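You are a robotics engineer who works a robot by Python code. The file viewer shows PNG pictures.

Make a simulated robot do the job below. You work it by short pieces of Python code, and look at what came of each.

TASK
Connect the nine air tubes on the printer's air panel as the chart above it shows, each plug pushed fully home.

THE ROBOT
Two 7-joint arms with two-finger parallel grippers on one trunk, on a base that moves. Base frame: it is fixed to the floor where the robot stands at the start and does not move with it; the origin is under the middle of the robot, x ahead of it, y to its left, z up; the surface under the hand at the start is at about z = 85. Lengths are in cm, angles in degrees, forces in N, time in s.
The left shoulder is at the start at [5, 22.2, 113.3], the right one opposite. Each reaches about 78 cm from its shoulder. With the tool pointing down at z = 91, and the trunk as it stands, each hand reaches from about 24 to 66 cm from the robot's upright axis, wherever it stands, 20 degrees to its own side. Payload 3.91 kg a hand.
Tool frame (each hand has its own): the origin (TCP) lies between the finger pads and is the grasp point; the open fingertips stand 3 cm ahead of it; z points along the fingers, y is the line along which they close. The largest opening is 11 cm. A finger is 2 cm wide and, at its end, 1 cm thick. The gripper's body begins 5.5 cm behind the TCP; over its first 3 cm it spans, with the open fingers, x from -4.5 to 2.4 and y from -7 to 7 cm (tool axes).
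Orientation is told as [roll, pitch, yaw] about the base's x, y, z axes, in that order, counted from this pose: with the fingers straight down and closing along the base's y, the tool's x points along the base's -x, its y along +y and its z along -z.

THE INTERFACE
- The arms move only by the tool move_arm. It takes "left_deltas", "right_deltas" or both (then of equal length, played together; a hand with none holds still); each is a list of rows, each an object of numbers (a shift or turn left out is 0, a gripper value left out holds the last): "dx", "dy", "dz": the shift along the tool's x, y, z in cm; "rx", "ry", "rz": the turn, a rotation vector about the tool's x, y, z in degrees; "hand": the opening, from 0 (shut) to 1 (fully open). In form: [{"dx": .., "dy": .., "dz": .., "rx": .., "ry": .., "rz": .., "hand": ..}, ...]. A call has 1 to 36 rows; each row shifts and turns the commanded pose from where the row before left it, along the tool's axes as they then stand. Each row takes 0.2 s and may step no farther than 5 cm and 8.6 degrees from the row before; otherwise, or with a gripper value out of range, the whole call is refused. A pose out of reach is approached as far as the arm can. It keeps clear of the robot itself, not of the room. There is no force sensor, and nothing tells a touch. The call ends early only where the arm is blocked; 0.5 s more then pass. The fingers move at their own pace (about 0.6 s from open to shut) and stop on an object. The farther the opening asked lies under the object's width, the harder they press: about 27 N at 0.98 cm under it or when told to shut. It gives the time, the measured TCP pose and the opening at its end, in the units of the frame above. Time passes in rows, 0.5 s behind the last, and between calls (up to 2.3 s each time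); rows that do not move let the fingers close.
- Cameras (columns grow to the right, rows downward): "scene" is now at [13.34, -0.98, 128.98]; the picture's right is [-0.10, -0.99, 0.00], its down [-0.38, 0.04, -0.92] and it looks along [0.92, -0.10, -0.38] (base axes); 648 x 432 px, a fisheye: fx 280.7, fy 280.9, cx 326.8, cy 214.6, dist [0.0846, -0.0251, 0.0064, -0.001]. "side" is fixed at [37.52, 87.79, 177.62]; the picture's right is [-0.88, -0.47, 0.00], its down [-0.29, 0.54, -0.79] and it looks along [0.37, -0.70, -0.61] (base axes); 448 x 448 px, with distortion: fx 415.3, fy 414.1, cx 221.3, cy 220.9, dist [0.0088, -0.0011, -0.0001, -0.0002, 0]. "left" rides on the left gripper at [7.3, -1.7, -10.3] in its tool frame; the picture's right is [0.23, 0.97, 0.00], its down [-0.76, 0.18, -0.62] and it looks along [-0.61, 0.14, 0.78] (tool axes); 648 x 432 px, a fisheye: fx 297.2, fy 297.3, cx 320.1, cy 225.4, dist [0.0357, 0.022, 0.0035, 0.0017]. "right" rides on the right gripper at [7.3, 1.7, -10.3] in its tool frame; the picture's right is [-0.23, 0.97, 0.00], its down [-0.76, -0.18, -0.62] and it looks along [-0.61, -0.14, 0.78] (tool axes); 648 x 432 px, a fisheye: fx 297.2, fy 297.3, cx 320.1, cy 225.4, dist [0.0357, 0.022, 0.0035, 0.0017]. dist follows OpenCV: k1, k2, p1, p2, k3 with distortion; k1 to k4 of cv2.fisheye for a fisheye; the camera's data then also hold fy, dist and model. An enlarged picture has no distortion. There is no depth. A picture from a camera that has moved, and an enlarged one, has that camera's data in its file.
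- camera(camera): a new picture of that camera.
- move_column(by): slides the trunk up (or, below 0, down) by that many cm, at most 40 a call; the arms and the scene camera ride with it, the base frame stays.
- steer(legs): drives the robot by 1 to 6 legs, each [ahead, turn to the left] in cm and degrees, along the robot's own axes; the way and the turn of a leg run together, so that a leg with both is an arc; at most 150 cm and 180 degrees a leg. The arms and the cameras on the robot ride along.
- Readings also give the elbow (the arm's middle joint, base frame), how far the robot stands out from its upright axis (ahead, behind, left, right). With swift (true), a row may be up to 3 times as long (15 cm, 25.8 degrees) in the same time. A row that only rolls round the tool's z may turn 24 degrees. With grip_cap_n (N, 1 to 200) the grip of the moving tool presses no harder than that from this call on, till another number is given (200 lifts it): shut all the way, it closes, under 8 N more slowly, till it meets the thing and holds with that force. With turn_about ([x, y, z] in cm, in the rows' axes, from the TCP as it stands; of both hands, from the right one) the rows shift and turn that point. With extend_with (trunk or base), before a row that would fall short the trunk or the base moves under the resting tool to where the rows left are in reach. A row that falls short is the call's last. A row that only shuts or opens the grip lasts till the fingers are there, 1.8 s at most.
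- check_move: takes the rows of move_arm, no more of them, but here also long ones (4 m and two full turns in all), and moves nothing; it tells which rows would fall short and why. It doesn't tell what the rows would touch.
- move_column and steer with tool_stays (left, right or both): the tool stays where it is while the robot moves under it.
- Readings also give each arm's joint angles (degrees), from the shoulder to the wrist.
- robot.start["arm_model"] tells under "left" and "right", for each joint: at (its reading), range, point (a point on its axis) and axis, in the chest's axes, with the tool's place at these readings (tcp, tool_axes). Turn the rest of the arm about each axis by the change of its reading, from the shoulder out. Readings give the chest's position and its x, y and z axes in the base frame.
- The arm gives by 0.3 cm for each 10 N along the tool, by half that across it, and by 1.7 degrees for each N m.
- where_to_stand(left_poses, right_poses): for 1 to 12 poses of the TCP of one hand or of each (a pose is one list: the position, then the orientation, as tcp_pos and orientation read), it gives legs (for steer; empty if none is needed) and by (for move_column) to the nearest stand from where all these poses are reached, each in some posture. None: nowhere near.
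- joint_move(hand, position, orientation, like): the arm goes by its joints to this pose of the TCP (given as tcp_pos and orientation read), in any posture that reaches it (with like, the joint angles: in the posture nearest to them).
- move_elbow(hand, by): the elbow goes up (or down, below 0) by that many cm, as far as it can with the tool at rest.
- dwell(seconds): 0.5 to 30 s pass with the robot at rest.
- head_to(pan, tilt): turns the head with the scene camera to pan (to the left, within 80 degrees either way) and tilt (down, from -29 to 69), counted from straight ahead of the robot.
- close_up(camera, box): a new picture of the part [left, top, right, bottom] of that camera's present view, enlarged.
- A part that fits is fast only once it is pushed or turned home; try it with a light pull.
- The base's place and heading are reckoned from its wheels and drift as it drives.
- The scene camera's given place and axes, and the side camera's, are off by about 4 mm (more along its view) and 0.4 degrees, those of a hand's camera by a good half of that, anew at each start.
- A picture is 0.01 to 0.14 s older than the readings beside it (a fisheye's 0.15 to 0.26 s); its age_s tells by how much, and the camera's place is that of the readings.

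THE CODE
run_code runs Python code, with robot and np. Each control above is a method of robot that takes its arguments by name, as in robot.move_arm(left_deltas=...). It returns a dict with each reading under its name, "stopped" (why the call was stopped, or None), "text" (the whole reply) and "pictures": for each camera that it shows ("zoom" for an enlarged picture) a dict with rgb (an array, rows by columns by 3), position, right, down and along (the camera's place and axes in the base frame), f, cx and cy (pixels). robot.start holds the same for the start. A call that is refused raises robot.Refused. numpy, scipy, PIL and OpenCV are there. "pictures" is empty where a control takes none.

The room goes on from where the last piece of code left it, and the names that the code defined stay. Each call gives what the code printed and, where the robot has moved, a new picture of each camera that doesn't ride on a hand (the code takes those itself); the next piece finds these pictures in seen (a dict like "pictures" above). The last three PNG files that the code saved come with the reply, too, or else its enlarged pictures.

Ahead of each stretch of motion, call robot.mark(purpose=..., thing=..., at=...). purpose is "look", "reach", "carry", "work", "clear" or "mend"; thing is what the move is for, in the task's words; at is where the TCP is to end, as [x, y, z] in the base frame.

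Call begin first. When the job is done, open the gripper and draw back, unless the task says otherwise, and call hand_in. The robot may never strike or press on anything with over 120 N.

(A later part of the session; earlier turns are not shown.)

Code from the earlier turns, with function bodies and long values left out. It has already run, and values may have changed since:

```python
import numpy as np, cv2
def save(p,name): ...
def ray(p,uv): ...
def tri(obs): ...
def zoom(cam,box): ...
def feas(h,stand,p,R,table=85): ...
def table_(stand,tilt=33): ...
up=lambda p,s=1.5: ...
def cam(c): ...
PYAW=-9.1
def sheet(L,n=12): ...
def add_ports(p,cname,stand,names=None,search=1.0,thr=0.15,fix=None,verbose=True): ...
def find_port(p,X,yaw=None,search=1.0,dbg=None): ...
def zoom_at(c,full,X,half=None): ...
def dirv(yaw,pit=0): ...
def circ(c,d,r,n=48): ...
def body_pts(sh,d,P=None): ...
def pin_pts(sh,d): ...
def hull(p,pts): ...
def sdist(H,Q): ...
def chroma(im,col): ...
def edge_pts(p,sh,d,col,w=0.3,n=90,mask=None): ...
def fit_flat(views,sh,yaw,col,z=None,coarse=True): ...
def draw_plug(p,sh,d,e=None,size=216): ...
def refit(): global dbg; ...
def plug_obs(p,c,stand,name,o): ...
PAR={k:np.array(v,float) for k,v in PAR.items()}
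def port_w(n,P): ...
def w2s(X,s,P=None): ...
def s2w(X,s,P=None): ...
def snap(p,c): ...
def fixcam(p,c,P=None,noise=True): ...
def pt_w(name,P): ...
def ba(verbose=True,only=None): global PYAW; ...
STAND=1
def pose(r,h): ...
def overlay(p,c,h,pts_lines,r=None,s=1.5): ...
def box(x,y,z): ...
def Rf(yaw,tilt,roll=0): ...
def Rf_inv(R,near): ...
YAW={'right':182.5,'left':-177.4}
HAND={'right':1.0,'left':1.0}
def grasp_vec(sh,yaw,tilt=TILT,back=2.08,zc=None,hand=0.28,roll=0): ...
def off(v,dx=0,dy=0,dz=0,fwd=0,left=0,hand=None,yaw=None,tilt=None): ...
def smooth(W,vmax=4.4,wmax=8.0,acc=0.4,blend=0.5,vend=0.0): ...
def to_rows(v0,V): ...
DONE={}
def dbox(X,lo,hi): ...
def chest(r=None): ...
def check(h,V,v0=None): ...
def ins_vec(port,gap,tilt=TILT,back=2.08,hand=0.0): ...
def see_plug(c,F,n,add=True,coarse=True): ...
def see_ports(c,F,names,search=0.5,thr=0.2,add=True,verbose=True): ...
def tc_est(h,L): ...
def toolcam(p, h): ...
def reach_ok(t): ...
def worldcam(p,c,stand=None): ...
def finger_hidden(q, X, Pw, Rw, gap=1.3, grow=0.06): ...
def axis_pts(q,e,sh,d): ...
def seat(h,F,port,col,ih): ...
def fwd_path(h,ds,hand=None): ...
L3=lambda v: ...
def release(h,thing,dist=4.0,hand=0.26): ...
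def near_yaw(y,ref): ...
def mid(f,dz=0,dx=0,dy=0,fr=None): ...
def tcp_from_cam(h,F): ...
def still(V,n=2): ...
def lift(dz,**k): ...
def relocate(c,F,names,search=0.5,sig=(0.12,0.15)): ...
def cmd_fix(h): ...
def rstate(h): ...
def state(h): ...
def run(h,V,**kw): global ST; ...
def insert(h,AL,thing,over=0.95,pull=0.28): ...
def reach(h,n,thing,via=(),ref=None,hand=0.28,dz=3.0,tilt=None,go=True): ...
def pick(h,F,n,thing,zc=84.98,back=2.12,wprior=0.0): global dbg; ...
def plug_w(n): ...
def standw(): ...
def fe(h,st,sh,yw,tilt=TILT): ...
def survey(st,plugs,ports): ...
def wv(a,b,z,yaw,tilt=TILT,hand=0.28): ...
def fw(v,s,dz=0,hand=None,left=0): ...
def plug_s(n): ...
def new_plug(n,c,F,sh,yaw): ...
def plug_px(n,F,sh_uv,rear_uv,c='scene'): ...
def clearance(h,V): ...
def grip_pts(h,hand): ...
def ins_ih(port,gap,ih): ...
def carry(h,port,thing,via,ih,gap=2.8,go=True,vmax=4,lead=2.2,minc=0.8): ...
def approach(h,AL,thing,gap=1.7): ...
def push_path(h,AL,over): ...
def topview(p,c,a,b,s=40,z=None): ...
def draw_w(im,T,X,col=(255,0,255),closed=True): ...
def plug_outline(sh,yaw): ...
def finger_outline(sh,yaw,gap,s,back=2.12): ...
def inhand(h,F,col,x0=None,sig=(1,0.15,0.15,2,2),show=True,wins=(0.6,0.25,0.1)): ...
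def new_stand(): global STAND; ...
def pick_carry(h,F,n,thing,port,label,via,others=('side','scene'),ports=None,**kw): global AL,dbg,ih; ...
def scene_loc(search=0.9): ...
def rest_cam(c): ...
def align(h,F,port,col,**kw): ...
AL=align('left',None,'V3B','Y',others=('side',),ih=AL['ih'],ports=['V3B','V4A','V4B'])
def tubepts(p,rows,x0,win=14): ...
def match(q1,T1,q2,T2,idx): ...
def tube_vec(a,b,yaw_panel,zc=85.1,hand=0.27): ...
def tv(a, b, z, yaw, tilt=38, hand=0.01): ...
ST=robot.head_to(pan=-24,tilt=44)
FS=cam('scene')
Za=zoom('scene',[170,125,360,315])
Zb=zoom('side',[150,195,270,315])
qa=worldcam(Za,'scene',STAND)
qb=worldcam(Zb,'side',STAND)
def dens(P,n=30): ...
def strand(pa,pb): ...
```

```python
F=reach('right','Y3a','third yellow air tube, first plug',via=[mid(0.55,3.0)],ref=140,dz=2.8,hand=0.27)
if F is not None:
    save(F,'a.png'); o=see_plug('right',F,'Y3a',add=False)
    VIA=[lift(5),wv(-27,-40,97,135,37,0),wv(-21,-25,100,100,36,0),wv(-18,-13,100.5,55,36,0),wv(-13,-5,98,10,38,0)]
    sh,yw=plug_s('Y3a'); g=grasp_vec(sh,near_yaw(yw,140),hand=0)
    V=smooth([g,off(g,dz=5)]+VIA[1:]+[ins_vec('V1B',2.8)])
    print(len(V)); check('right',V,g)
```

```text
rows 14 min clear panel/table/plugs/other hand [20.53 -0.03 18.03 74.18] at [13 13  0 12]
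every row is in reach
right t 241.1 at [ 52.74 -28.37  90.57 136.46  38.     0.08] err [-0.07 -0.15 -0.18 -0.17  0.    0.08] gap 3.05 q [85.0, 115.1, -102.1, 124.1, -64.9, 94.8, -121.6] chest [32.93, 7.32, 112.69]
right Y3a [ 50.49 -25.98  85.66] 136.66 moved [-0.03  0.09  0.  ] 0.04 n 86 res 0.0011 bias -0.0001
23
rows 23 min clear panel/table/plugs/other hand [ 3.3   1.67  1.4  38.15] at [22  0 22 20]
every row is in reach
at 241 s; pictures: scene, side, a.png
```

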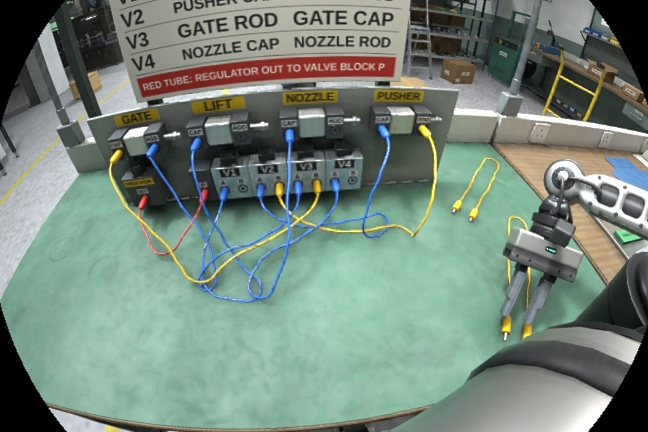

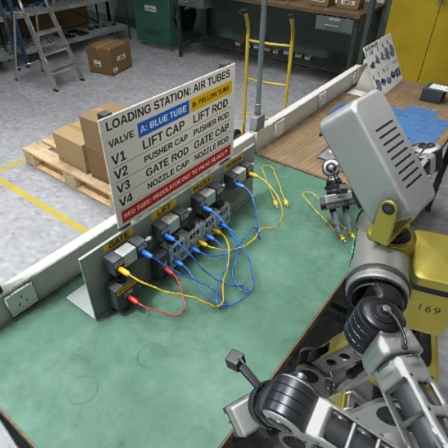

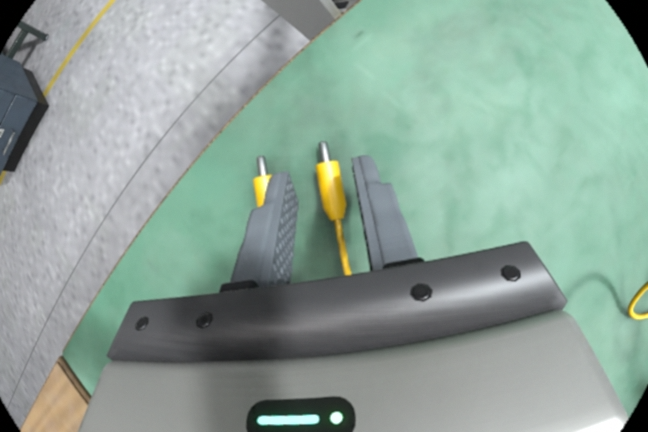

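```python
VIA=[lift(6),wv(-26,-42,100,137,37,0),wv(-19.5,-26,103,102,36,0),wv(-17.5,-13,102,55,36,0),wv(-13,-5,98.5,10,38,0)]
V=smooth([g,off(g,dz=6)]+VIA[1:]+[ins_vec('V1B',2.8)]); t=check('right',V,g)
if reach_ok(t):
    F=pick_carry('right',F,'Y3a','third yellow air tube, first plug','V1B','yellow air tube to V1 B',VIA,others=('side','scene'))
```

```text
rows 23 min clear panel/table/plugs/other hand [ 3.3   1.72  1.4  38.18] at [22  0 22 20]
every row is in reach
right Y3a [ 50.49 -25.98  85.66] 136.67 moved [-0.03  0.09  0.  ] 0.04 n 86 res 0.0015 bias -0.0004
right t 242.5 at [ 52.71 -28.1   88.08 136.86  38.1    0.08] err [-0.07  0.15  0.18  0.19  0.1   0.08] gap 1.27 q [83.1, 113.0, -106.5, 122.8, -67.3, 89.3, -123.6] chest [32.93, 7.32, 112.69]
in hand: ahead,left,up,yaw,pitch [ 1.92  0.02  0.64 -0.73 -0.64] n 127 res 0.28
rows 26 min clear panel/table/plugs/other hand [-0.68  1.67  0.89 37.35] at [25  0 25 21]
every row is in reach
clear [ 3.12  1.67  1.37 37.35] [24  0 24 21]
right t 248.0 at [86.51 10.54 92.35 -8.45 38.   -0.32] err [ 0.12  0.11  0.05  0.06  0.   -0.32] gap 1.27 q [88.8, 15.9, -98.5, 93.2, -129.7, 85.8, 98.4] chest [32.9, 7.28, 112.63]
scene on 1 ports, shift [ 0.02 -0.   -0.    0.    0.08  0.01]
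right V1B 0.51 [0.01 0.08 0.02] | 
camera shift [ 0.07 -0.01 -0.    0.    0.03  0.01]
in hand: ahead,left,up,yaw,pitch [ 1.9   0.05  0.61  0.25 -0.09] n 116 res 0.2
hand camera: shoulder [-2.64  0.01 -0.03] tip [-1.24  0.04 -0.03] yaw,pitch [ 1.22 -0.06]
all cameras: shoulder [-2.64  0.02 -0.07] tip [-1.24  0.05 -0.08] yaw,pitch [ 1.29 -0.38] n [98, 3, 6]
right V1B 0.51 [ 0.01  0.08 -0.  ] | 
camera shift [ 0.07 -0.01 -0.    0.01  0.03  0.01]
in hand: ahead,left,up,yaw,pitch [ 1.9   0.05  0.61  0.24 -0.08] n 116 res 0.19
hand camera: shoulder [-2.64 -0.07 -0.04] tip [-1.24 -0.04 -0.04] yaw,pitch [ 1.2  -0.06]
all cameras: shoulder [-2.65 -0.07 -0.  ] tip [-1.25 -0.04 -0.01] yaw,pitch [ 1.34 -0.33] n [99, 7, 3]
at 250 s; pictures: scene, side, a.png, b.png
```

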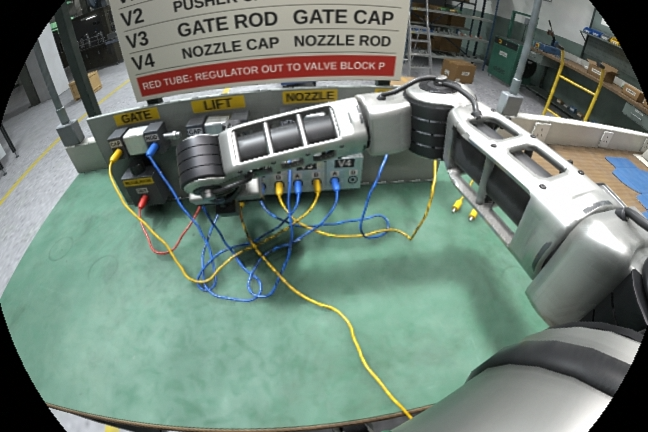

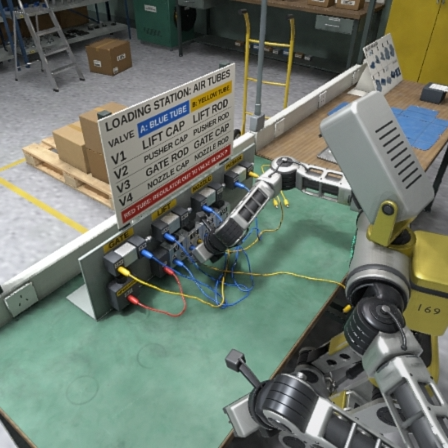

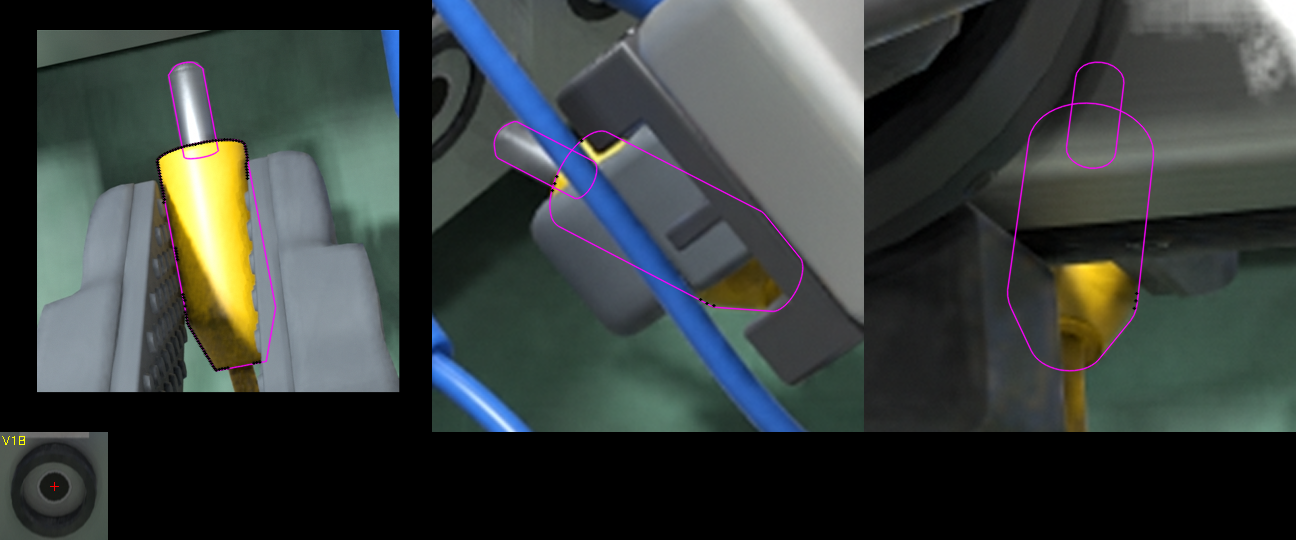

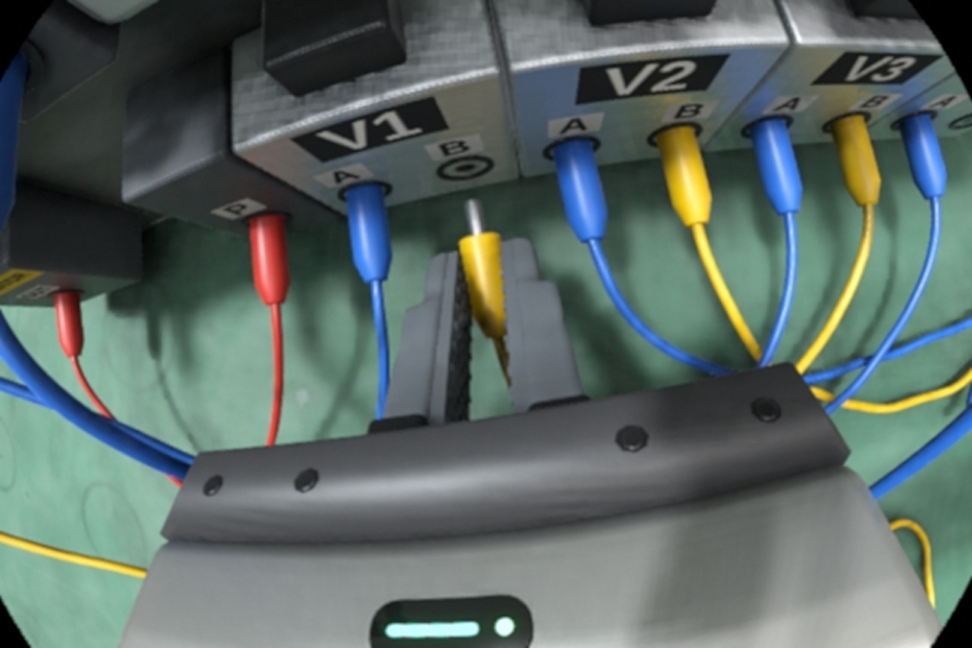

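```python
F,Zs=insert('right',AL,'yellow air tube to V1 B',over=0.9); DONE['V1B']='Y'; save(Zs,'a.png'); save(zoom('side',[270,255,370,335]),'b.png')
```

```text
right t 252.1 at [88.99 10.12 92.21 -8.57 38.7   0.16] err [ 0.19  0.02 -0.1  -0.06  0.63  0.17] gap 1.27 q [89.3, 15.7, -99.2, 88.1, -129.5, 82.2, 95.5] chest [32.97, 7.29, 112.35]
hand is -0.1 cm from home pose (command -0.28 )
at 252 s; pictures: scene, side, a.png, b.png
```

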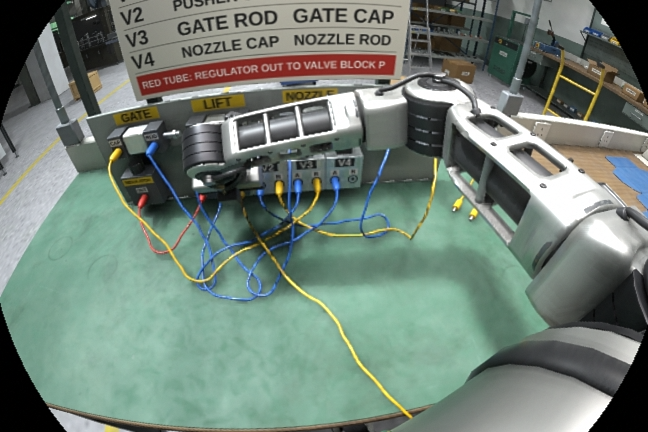

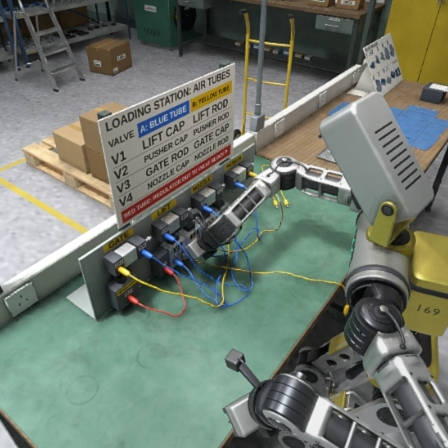

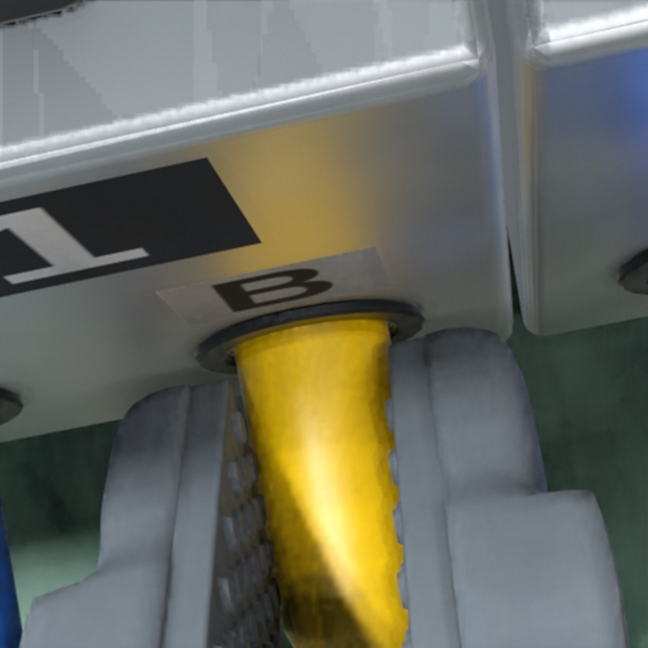

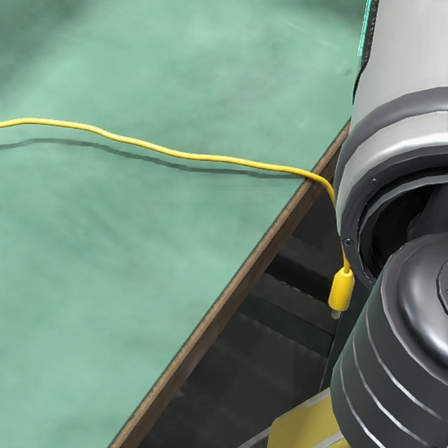

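```python
F=release('right','yellow air tube to V1 B',dist=5)
Za=zoom('scene',[270,262,440,432]); Zb=zoom('side',[250,235,370,335]); save(Za,'a.png'); save(Zb,'b.png'); save(F,'c.png')
```

```text
right t 253.7 at [86.08 10.68 96.46 -8.59 38.3  -0.24] err [-0.    0.18 -0.1  -0.07  0.23 -0.22] gap 2.84 q [93.4, 16.3, -95.9, 95.1, -125.2, 89.4, 97.3] chest [32.92, 7.3, 112.35]
at 254 s; pictures: scene, side, a.png, b.png, c.png
```

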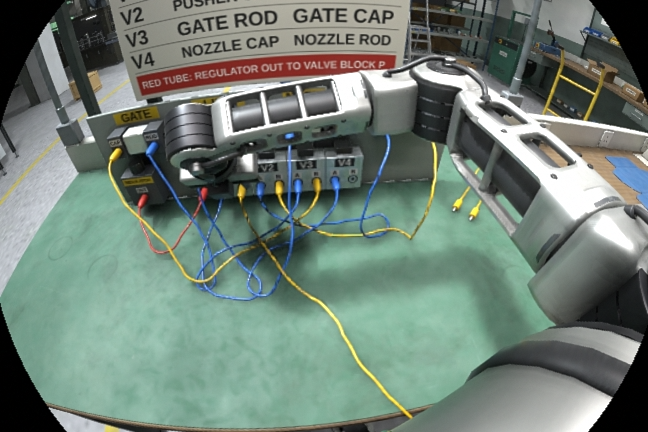

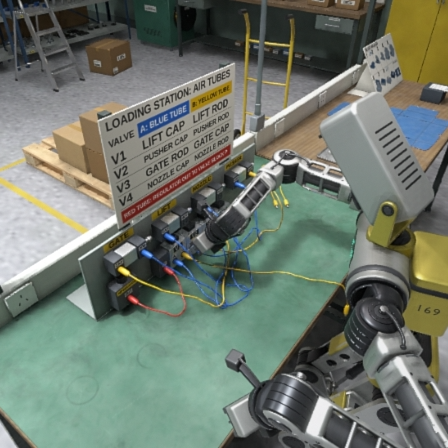

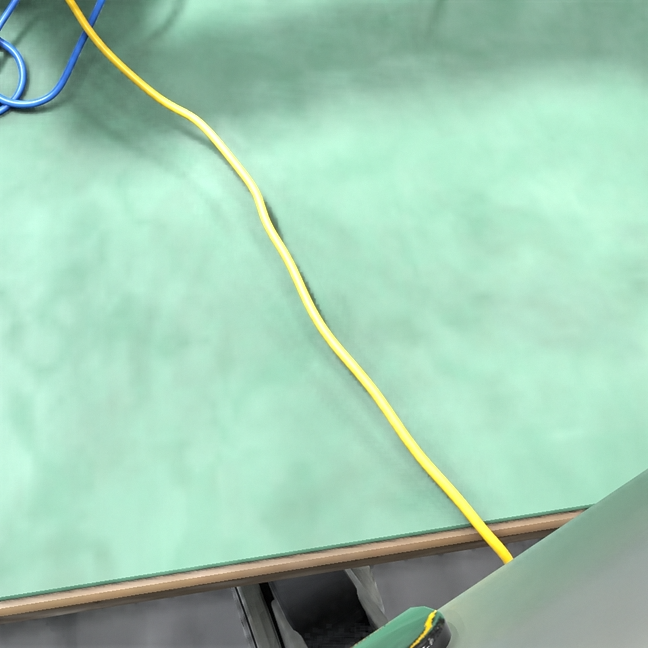

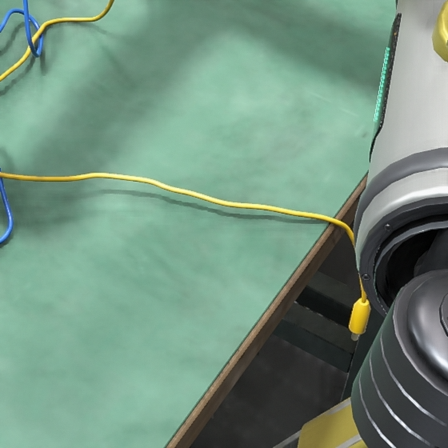

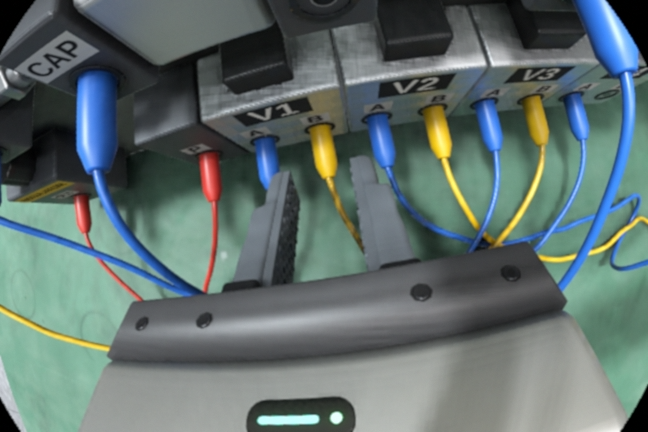

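```python
qa=worldcam(Za,'scene',STAND); qb=worldcam(Zb,'side',STAND)
def ypts(p,rows=None,cols=None,c0=0,win=16):
    im=p['rgb'].astype(float); W=np.clip(np.minimum(im[...,0],im[...,1])-im[...,2]-45,0,None); out=[]; c=c0
    for k in (rows if rows is not None else cols):
        lo=max(0,int(c-win)); w=W[k,lo:int(c+win)] if rows is not None else W[lo:int(c+win),k]
        if w.sum()<20: continue
        c=lo+(w*np.arange(len(w))).sum()/w.sum(); out.append((c,k) if rows is not None else (k,c))
    return np.array(out)
A=ypts(Za,rows=range(2,556,4),c0=70); B=ypts(Zb,cols=range(2,350,4),c0=177,win=8)
B=np.vstack([B,[(352,240),(357,265),(363,298)]])
B=B[::2]
def strand2(pa,pb):
    Bd=dens(pb,8); D2=np.array([np.ravel(ray(qb,w)) for w in Bd]); o1=np.array(qa['position']); o2=np.array(qb['position']); out=[]
    for uv in pa:
        d1=np.ravel(ray(qa,uv)); n=np.cross(d1,D2); e=np.abs(n@(o2-o1))/np.linalg.norm(n,axis=1); i=e.argmin()
        t=np.linalg.lstsq(np.array([d1,-D2[i]]).T,o2-o1,rcond=None)[0]; out.append(np.r_[o1+t[0]*d1,e[i]])
    return np.array(out)
TB=strand2(A[::5],B); print(TB.round(2))
st=standw(); print(st)
for i in range(8,len(TB)-2,3):
    d=TB[i+1,:2]-TB[i-1,:2]; yw=np.degrees(np.arctan2(d[1],d[0]))
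    print(TB[i,:3].round(1),round(yw),[(h,k,[fe(h,st,np.r_[TB[i,:2],85.7],yw+k,t) for t in (38,25,10)]) for h in ('left','right') for k in (0,180)])
```

```text
[[-19.79 -10.89  90.15   1.03]
 [-20.16 -11.39  88.78   0.04]
 [-21.35 -12.16  88.54   0.01]
 [-22.59 -13.11  88.41   0.  ]
 [-23.78 -14.19  88.23   0.02]
 [-25.07 -15.36  88.27   0.02]
 [-26.17 -16.8   87.98   0.  ]
 [-27.2  -17.66  87.73   0.02]
 [-28.27 -18.33  87.67   0.02]
 [-29.24 -18.98  87.45   0.03]
 [-30.14 -19.46  87.19   0.  ]
 [-31.09 -19.63  87.19   0.01]
 [-32.04 -19.93  87.23   0.04]
 [-32.91 -20.33  87.11   0.  ]
 [-33.74 -20.62  86.97   0.04]
 [-34.58 -20.88  86.96   0.02]
 [-35.4  -21.15  86.95   0.03]
 [-36.21 -21.58  86.92   0.03]
 [-37.02 -22.09  86.93   0.02]
 [-37.78 -22.64  86.84   0.  ]
 [-38.51 -23.11  86.71   0.04]
 [-39.22 -23.5   86.63   0.02]
 [-39.91 -23.87  86.55   0.02]
 [-40.59 -24.32  86.45   0.04]
 [-41.25 -24.86  86.23   0.04]
 [-41.9  -25.41  85.99   0.  ]
 [-42.52 -25.94  85.64   0.01]
 [-43.13 -26.52  85.13   0.  ]]
[-58.06 -15.53  17.43 112.35]
[-28.3 -18.3  87.7] -147 [('left', 0, [22, 22, 19]), ('left', 180, [-2, 4, 11]), ('right', 0, [27, 31, 18]), ('right', 180, [-99, -99, -99])]
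[-31.1 -19.6  87.2] -166 [('left', 0, [13, 15, 15]), ('left', 180, [0, 5, 10]), ('right', 0, [33, 22, 10]), ('right', 180, [-99, -99, -99])]
[-33.7 -20.6  87. ] -162 [('left', 0, [16, 16, 14]), ('left', 180, [-5, 1, 7]), ('right', 0, [28, 17, 5]), ('right', 180, [-99, -99, -99])]
[-36.2 -21.6  86.9] -150 [('left', 0, [22, 19, 14]), ('left', 180, [-11, -4, 3]), ('right', 0, [24, 13, 1]), ('right', 180, [-99, -99, -99])]
[-38.5 -23.1  86.7] -149 [('left', 0, [20, 17, 11]), ('left', 180, [-15, -8, 0]), ('right', 0, [18, 7, -99]), ('right', 180, [-99, -99, -99])]
[-40.6 -24.3  86.4] -143 [('left', 0, [22, 17, 9]), ('left', 180, [-19, -13, -4]), ('right', 0, [13, 3, -99]), ('right', 180, [-99, -99, -99])]
at 254 s; pictures: none, as the robot has not moved
```

```python
VIA=[wv(-13,-5,101,10,37,0.27),wv(-18,-13,104,52,36,0.27),wv(-19.5,-28,105,98,36,0.27),wv(-14,-45,101,128,37,0.27)]
F=reach('right','Y2a','last yellow air tube, first plug',via=VIA,ref=130,dz=6.0,hand=0.27)
if F is not None:
    save(F,'a.png'); o=see_plug('right',F,'Y2a',add=False)
```

```text
rows 23 min clear panel/table/plugs/other hand [ 3.09 -0.03  4.82 38.9 ] at [20 22  0  1]
every row is in reach
right t 258.8 at [ 79.78 -36.59  93.94 124.2   38.2   -0.  ] err [-0.17 -0.18 -0.01  0.08  0.2  -0.  ] gap 2.84 q [85.9, 65.3, -93.8, 44.1, -59.0, 111.2, -133.7] chest [32.9, 7.34, 113.1]
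right Y2a [ 78.43 -33.51  85.66] 123.23 moved [0.24 0.3  0.  ] -0.89 n 86 res 0.0033 bias -0.0033
at 259 s; pictures: scene, side, a.png
```

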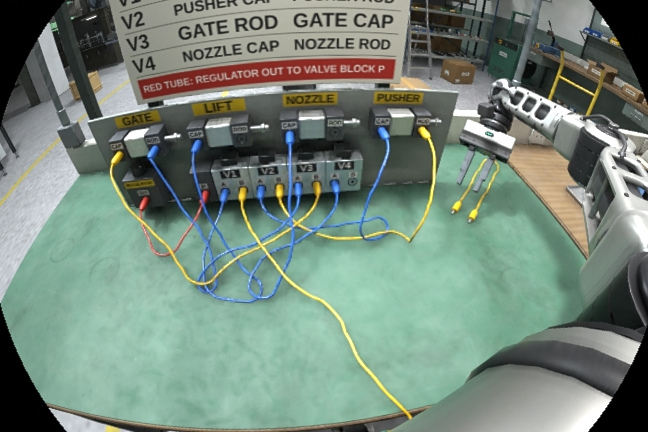

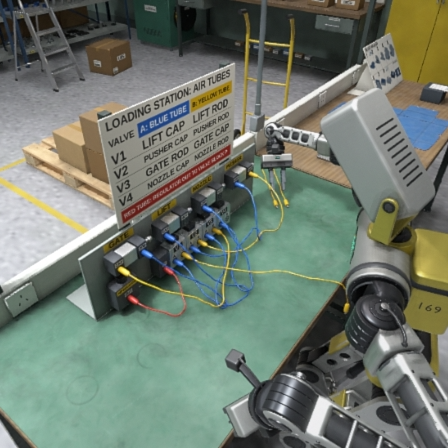

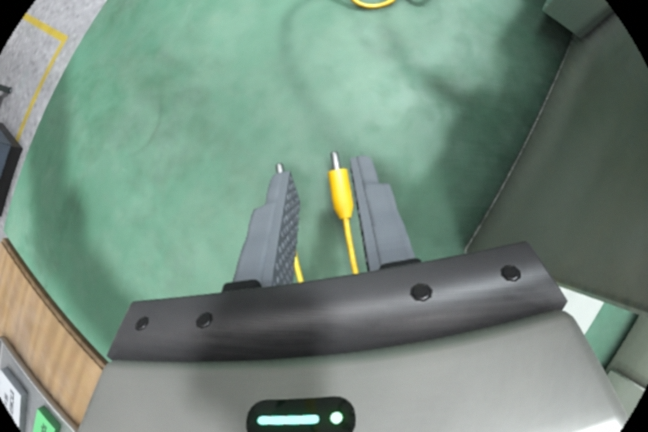

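```python
Za=zoom('scene',[270,262,440,432]); Zb=zoom('side',[250,235,370,335])
qa=worldcam(Za,'scene',STAND); qb=worldcam(Zb,'side',STAND)
A=ypts(Za,rows=range(2,556,4),c0=70); B=ypts(Zb,cols=range(2,350,4),c0=177,win=8)[::2]
TB=strand2(A[::5],B); print(TB[16:26].round(2))
d=np.ravel(ray(qb,(363,298))); o=np.array(qb['position']); print('rear', o+d*((-44.5-o[0])/d[0]), o+d*((-27.8-o[1])/d[1]))
st=standw()
for yw in (-80,-100,-120):
    print(yw,[[ (a,b,fe('left',st,np.array([a,b,85.7]),yw)) for b in (-10,-18,-26,-32,-38)] for a in (-27,-33)])
print(state('left'), s2w(state('left')[:3],STAND))
```

```text
[[-35.27 -21.42  87.15   0.04]
 [-36.11 -21.84  87.17   0.  ]
 [-36.92 -22.35  87.19   0.04]
 [-37.68 -22.86  87.04   0.04]
 [-38.43 -23.28  86.98   0.02]
 [-39.15 -23.66  86.91   0.03]
 [-39.85 -24.08  86.81   0.04]
 [-40.54 -24.56  86.69   0.04]
 [-41.21 -25.14  86.45   0.03]
 [-41.85 -25.67  86.13   0.  ]]
rear [-44.5  -35.36  68.77] [-46.17 -27.8   76.98]
-80 [[(-27, -10, 22), (-27, -18, 26), (-27, -26, 30), (-27, -32, 18), (-27, -38, 7)], [(-33, -10, 9), (-33, -18, 14), (-33, -26, 22), (-33, -32, 19), (-33, -38, 7)]]
-100 [[(-27, -10, 34), (-27, -18, 38), (-27, -26, 27), (-27, -32, 16), (-27, -38, 5)], [(-33, -10, 20), (-33, -18, 24), (-33, -26, 30), (-33, -32, 18), (-33, -38, 7)]]
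-120 [[(-27, -10, 47), (-27, -18, 34), (-27, -26, 21), (-27, -32, 10), (-27, -38, -2)], [(-33, -10, 32), (-33, -18, 36), (-33, -26, 25), (-33, -32, 13), (-33, -38, 2)]]
[ 50.59  52.53 105.96 -30.8   30.1   -0.17   0.26] [-47.87  31.95 105.96]
at 259 s; pictures: 1002_zoom.png, 1003_zoom.png
```

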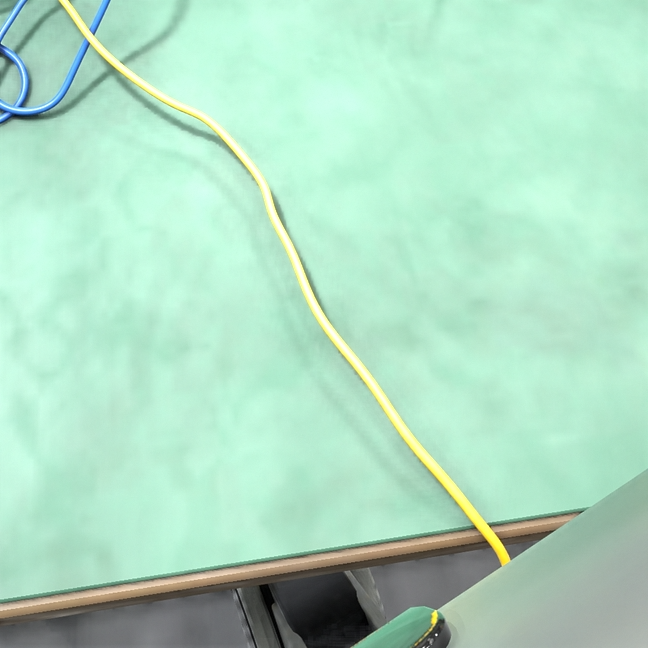

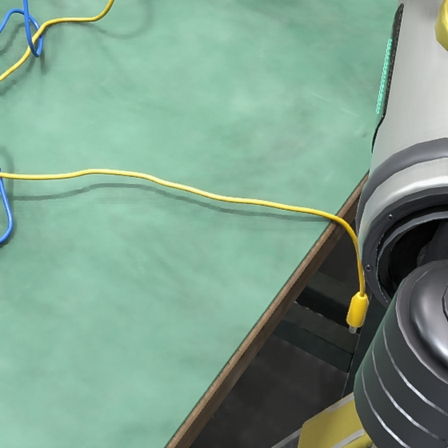

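```python
G=tube_vec(-39.15,-23.66,-149,zc=86.05)
v0=state('left')
W=[v0,wv(-34,13,106,-70,33,0.27),wv(-30,-6,101,-120,36,0.27),off(G,dz=5,yaw=G[3]+3,fwd=-1.0),off(G,dz=2.0),G]
V=list(smooth(W))+[off(G,hand=0.01)]
def tv(a,b,z,yaw,tilt=38,hand=0.01):
    g=tube_vec(a,b,yaw,hand=hand); g[2]+=z-85.95; g[4]=tilt; return g
Gc=off(G,hand=0.01)
UP=smooth([Gc,tv(-38.4,-23.2,91,-148),tv(-34.5,-21.5,98.5,-132),tv(-29.8,-20,101.5,-106)],vmax=2.4)
DN=smooth([UP[-1],tv(-29.2,-18.3,97.5,-101),tv(-28.5,-13.5,92.3,-100),tv(-27.6,-7.5,87.6,-100)],vmax=2.2)
t1=check('left',V); t2=check('left',list(UP)+list(DN),Gc)
if reach_ok(t1) and reach_ok(t2):
    robot.mark(purpose='mend',thing='third yellow air tube, hanging over the table edge',at=L3(G))
    run('left',still(V,1))
    F=cam('left'); save(F,'a.png')
    if 0.2<ST['left_finger_gap']<0.6:
        robot.mark(purpose='mend',thing='third yellow air tube, laying its free plug on the table',at=L3(DN[-1]))
        run('left',still(list(UP)+list(DN),2))
        F=cam('left'); save(F,'b.png')
```

```text
rows 21 min clear panel/table/plugs/other hand [21.86  1.05 19.73 33.97] at [14 19 16 19]
every row is in reach
rows 22 min clear panel/table/plugs/other hand [20.37  1.75 17.15 34.06] at [21 21 21  0]
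left hand would fall short: row 20, 21, 22 (row 20: joint 2, 6 at its end (1 is at the shoulder); short by 1.4 cm and 0.0 degrees; another posture of the arm reaches the last pose; with extend_with the robot looks for a place from which the rows are in reach)
at 259 s; pictures: scene, side
```

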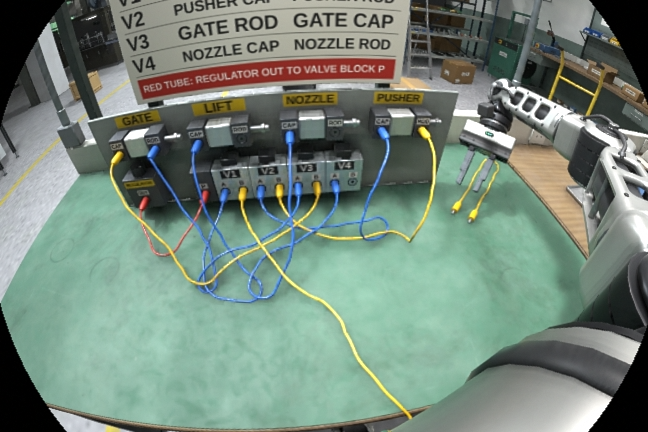

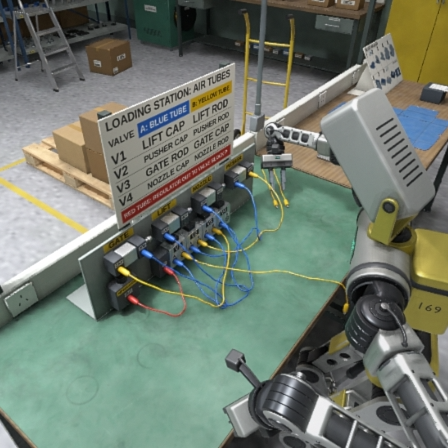

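```python
def chain_check(h,*paths):
    P=[]
    for p in paths:
        p=list(p); P+=p[1::2] if len(p)%2==0 else p[::2]
    return check(h,P)
for endb,enda,yw in [(-7.5,-27.6,-100),(-10,-27.3,-103),(-11.5,-27,-105),(-9.5,-26.5,-110)]:
    UP=smooth([Gc,tv(-38.4,-23.2,91,-148),tv(-34.5,-22.3,98.5,-134),tv(enda-2.8,endb-12.3,101.5,yw-6)],vmax=2.4)
    DN=smooth([UP[-1],tv(enda-2.3,endb-10.6,97.5,yw-1),tv(enda-1.3,endb-6,92.3,yw),tv(enda,endb,87.6,yw)],vmax=2.2)
    print(enda,endb,yw); chain_check('left',V,UP,DN)
```

```text
-27.6 -7.5 -100
rows 23 min clear panel/table/plugs/other hand [20.37  1.05 17.15 33.97] at [22 10 22 10]
every row is in reach
-27.3 -10 -103
rows 22 min clear panel/table/plugs/other hand [19.38  1.05 16.1  33.84] at [21 10 21 15]
every row is in reach
-27 -11.5 -105
rows 22 min clear panel/table/plugs/other hand [18.64  1.05 15.38 32.28] at [21 10 21 15]
every row is in reach
-26.5 -9.5 -110
rows 22 min clear panel/table/plugs/other hand [17.06  1.05 13.8  33.14] at [21 10 21 15]
every row is in reach
at 259 s; pictures: scene, side
```

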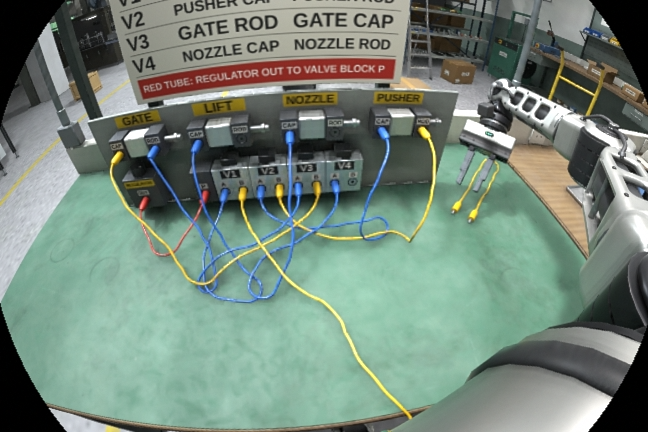

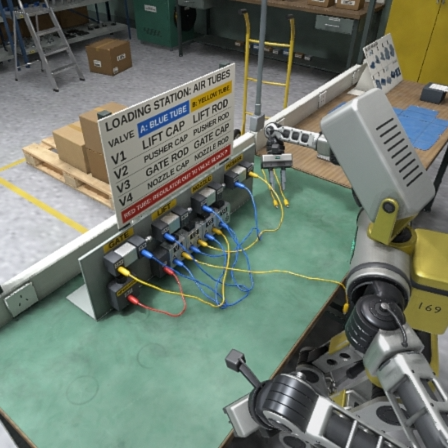

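```python
endb,enda,yw=-8.0,-27.4,-102
robot.mark(purpose='mend',thing='third yellow air tube, hanging over the table edge',at=L3(G))
run('left',still(V,1))
F=cam('left'); save(F,'a.png')
if 0.2<ST['left_finger_gap']<0.6:
    Gc=off(state('left'),hand=0.01)
    UP=smooth([Gc,tv(-38.4,-23.2,91,-148),tv(-34.5,-22.0,98.5,-134),tv(enda-2.6,endb-12.3,101.5,yw-6)],vmax=2.4)
    DN=smooth([UP[-1],tv(enda-2.1,endb-10.6,97.5,yw-1),tv(enda-1.2,endb-6,92.3,yw),tv(enda,endb,87.6,yw)],vmax=2.2)
    t=check('left',list(UP)+list(DN))
    if reach_ok(t):
        robot.mark(purpose='mend',thing='third yellow air tube, laying its free plug on the table',at=L3(DN[-1]))
        run('left',still(list(UP)+list(DN),2))
        F=cam('left'); save(F,'b.png')
```

```text
left t 264.5 at [  51.25   -3.29   89.17 -158.14   37.9     0.08] err [-0.21 -0.    0.14  0.09 -0.1   0.08] gap 0.25 q [75.7, -4.4, -95.7, 99.5, -70.0, 71.3, -68.1] chest [32.91, 7.43, 112.93]
rows 21 min clear panel/table/plugs/other hand [19.71  1.75 16.46 34.19] at [20 20 20  0]
every row is in reach
left t 269.5 at [  64.88   10.91   89.6  -111.19   38.1    -0.24] err [ 0.03 -0.09 -0.13  0.04  0.1  -0.24] gap 0.23 q [79.6, 33.2, -92.6, 111.5, -72.8, 58.2, -49.8] chest [32.89, 7.36, 112.0]
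at 270 s; pictures: scene, side, a.png, b.png
```

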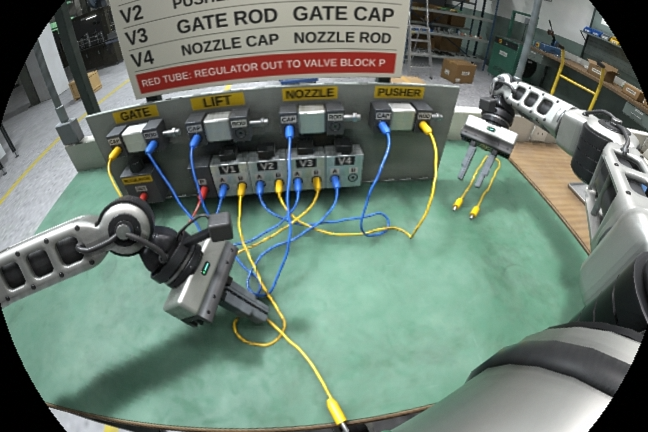

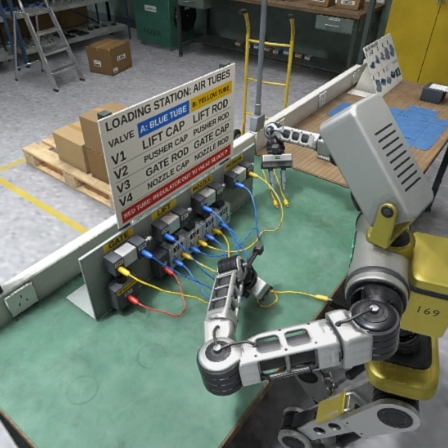

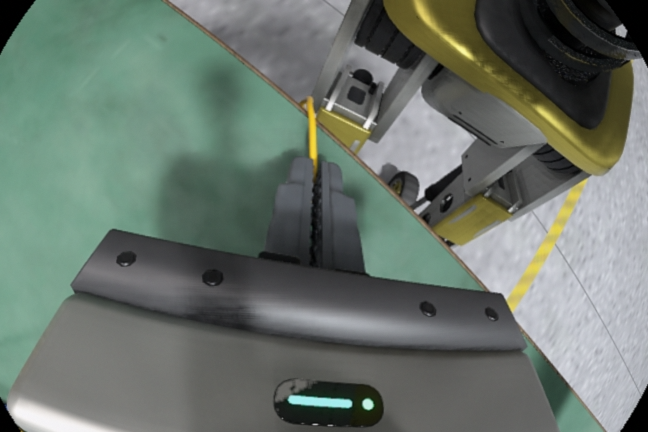

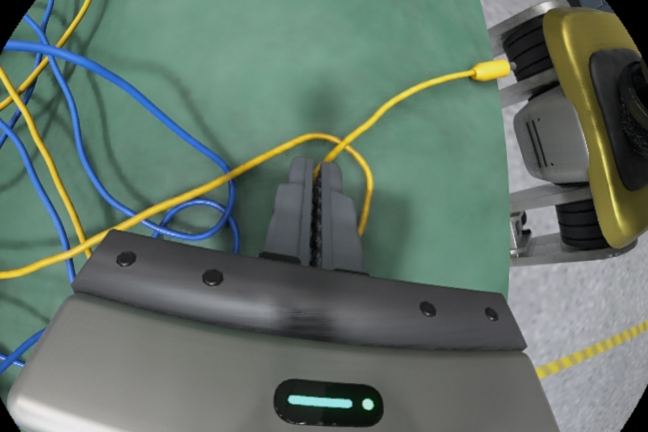

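```python
Za=zoom('scene',[215,280,375,432]); Zb=zoom('side',[245,255,345,335]); save(Za,'a.png'); save(Zb,'b.png')
```

```text
at 270 s; pictures: a.png, b.png
```

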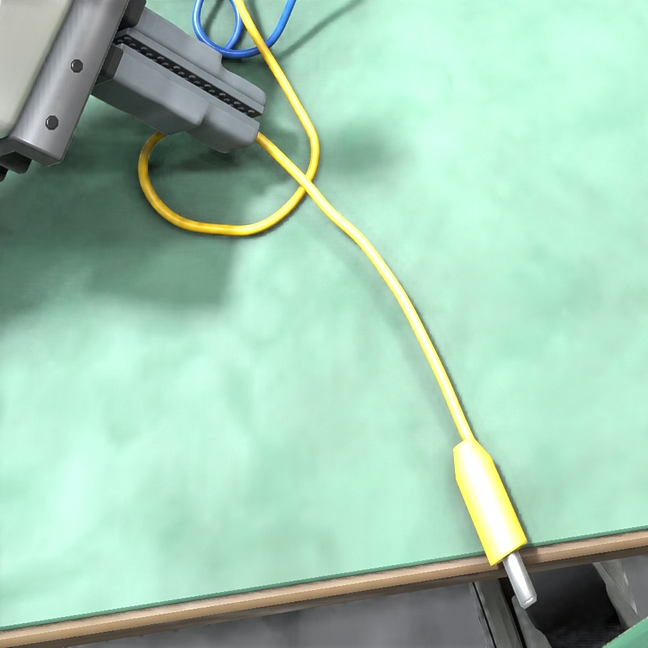

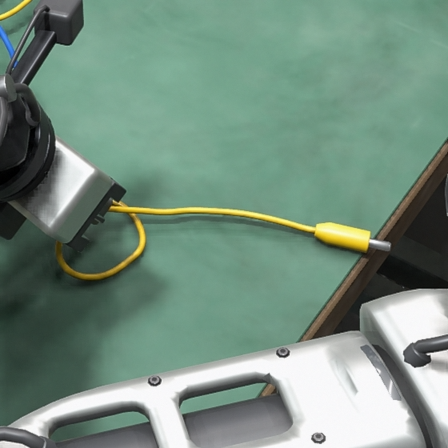

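```python
qa=worldcam(Za,'scene',STAND); qb=worldcam(Zb,'side',STAND)
P=np.array([tri([(qa,u),(qb,w)])[0] for u,w in [((260,137),(112,208)),((360,240),(195,211)),((468,440),(315,231)),((527,603),(390,246))]]); print(P.round(1), np.linalg.norm(np.diff(P,axis=0),axis=1).round(1))
Gc=off(state('left'),hand=0.01)
UP=smooth([Gc,tv(-25.5,-8.5,93,-104),tv(-23.5,-14,101,-106),tv(-23.5,-21,103.5,-106)],vmax=2.0)
t=check('left',UP)
if reach_ok(t):
    robot.mark(purpose='mend',thing='third yellow air tube, drawing its free plug away from the edge',at=L3(UP[-1]))
    run('left',still(UP,2))
    F=cam('left'); save(F,'a.png'); Zb=zoom('side',[240,180,350,290]); save(Zb,'b.png')
```

```text
[[-28.3  -9.3  87.5]
 [-32.4 -13.3  86.2]
 [-39.4 -16.9  85.9]
 [-44.  -18.2  86.4]] [5.9 7.9 4.8]
rows 14 min clear panel/table/plugs/other hand [16.44  2.32 14.02 31.8 ] at [ 8  0 10 13]
every row is in reach
left t 272.9 at [  66.78   -2.47  105.7  -115.24   37.9     0.08] err [ 0.08  0.02  0.07 -0.01 -0.1   0.08] gap 0.24 q [97.0, 6.1, -82.2, 90.9, -59.1, 68.5, -40.6] chest [32.97, 7.41, 112.32]
at 273 s; pictures: scene, side, a.png, b.png
```

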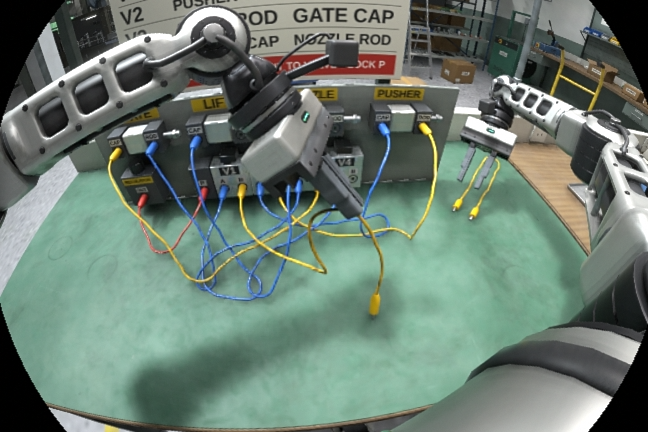

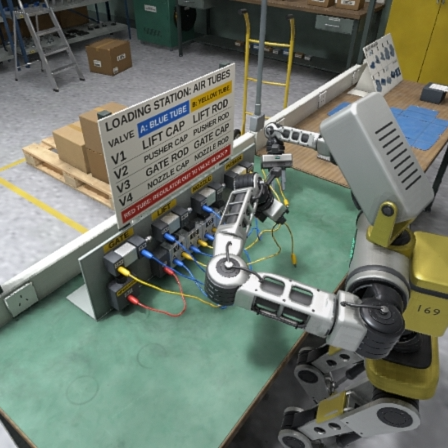

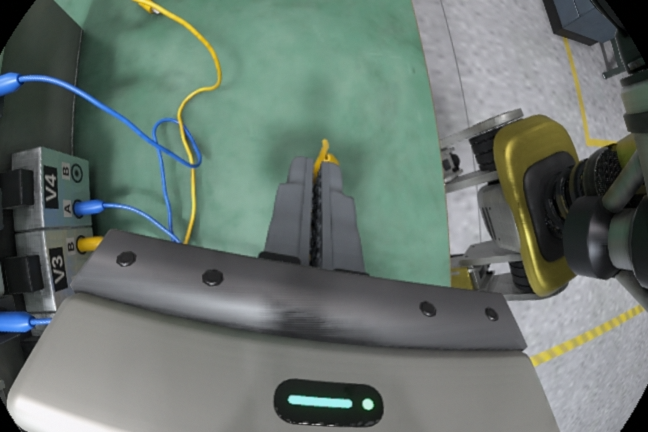

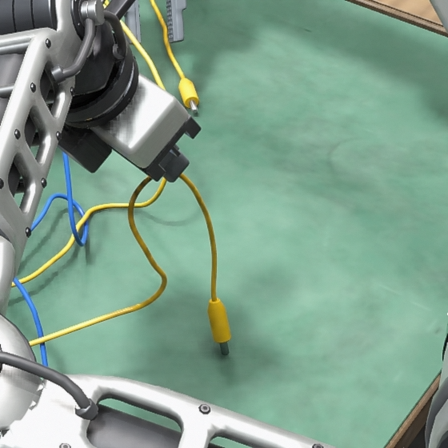

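```python
Za=zoom('scene',[330,230,430,330]); Zb=zoom('side',[265,220,325,280]); save(Za,'a.png'); save(Zb,'b.png')
```

```text
at 273 s; pictures: a.png, b.png
```

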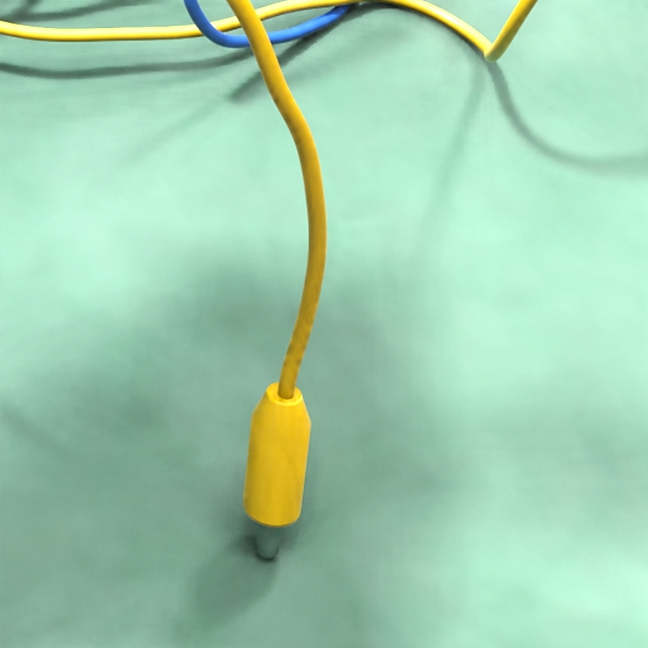

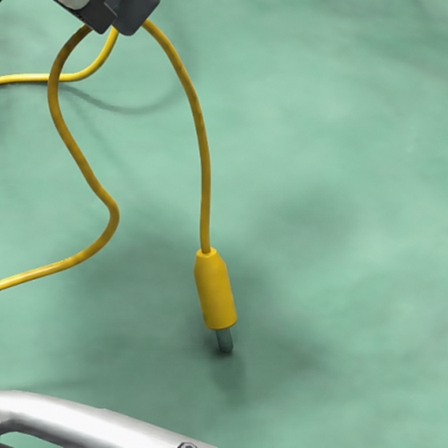

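```python
qa=worldcam(Za,'scene',STAND); qb=worldcam(Zb,'side',STAND)
P=np.array([tri([(qa,u),(qb,w)])[0] for u,w in [((286,393),(206,251)),((267,556),(226,349))]]); print(P.round(1))
tip=P[1]
Gc=off(state('left'),hand=0.01)
ea=min(tip[0]+1.0,-26.5); eb=tip[1]+20.0
DN=smooth([Gc,tv(-25.0,tip[1]+6,101,-102),tv(ea+0.6,tip[1]+12.5,96.5,-98),tv(ea+0.2,tip[1]+17,91.5,-96),tv(ea,eb,87.6,-96)],vmax=2.0)
t=check('left',DN); print(ea,eb)
if reach_ok(t):
    robot.mark(purpose='mend',thing='third yellow air tube, laying its free plug on the table',at=L3(DN[-1]))
    run('left',still(DN,2))
    F=cam('left'); save(F,'a.png')
```

```text
[[-26.8 -25.   89.8]
 [-28.5 -24.7  85.3]]
rows 14 min clear panel/table/plugs/other hand [17.13  1.75 14.64 32.45] at [ 0 13  0  0]
every row is in reach
-27.548054612998524 -4.666106105571135
left t 276.2 at [  65.19   14.32   89.88 -105.44   38.1     0.08] err [ 0.08 -0.04  0.15 -0.21  0.1   0.08] gap 0.24 q [79.9, 40.7, -95.3, 114.7, -74.0, 54.3, -49.2] chest [32.93, 7.16, 113.42]
at 276 s; pictures: scene, side, a.png
```

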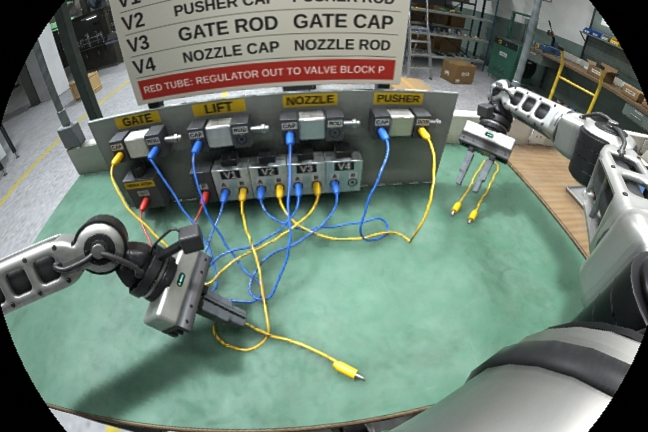

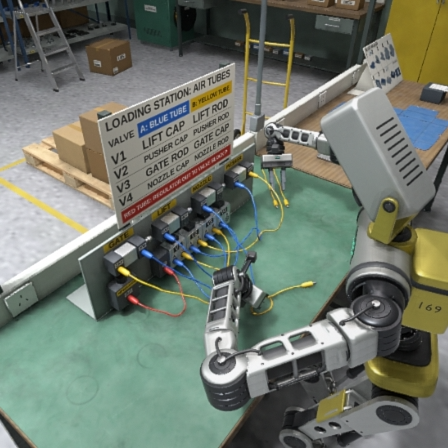

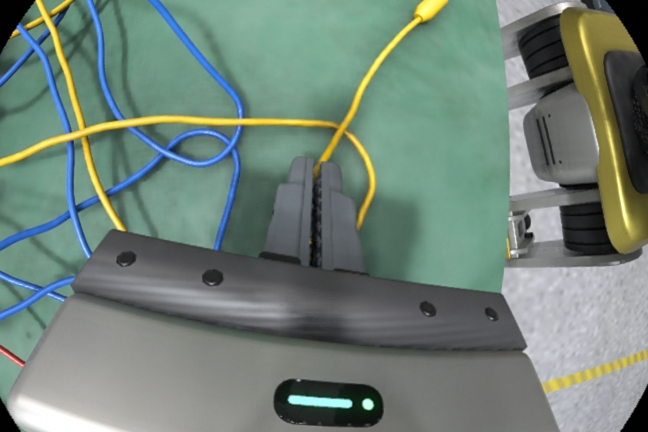

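```python
FS=cam('scene')
o=plug_px('Y3c',FS,(357,375),(334,363)); print(plug_w('Y3c'))
im,T_=None,None
r=topview(FS,'scene',(-46,-12),(-30,12),s=16)
print(type(r), [type(x) for x in r] if isinstance(r,tuple) else None)
from PIL import Image
Image.fromarray(r[0] if isinstance(r,tuple) else r).save('a.png')
```

```text
scene Y3c [53.85 -1.68 85.66] -135.24 moved [ 0.53 -0.22  0.  ] 0.48 n 84 res 0.0036 bias -0.0017
(array([-35.96, -21.03,  85.7 ]), np.float64(-126.00938537093398))
<class 'tuple'> [<class 'numpy.ndarray'>, <class 'function'>]
at 277 s; pictures: a.png
```

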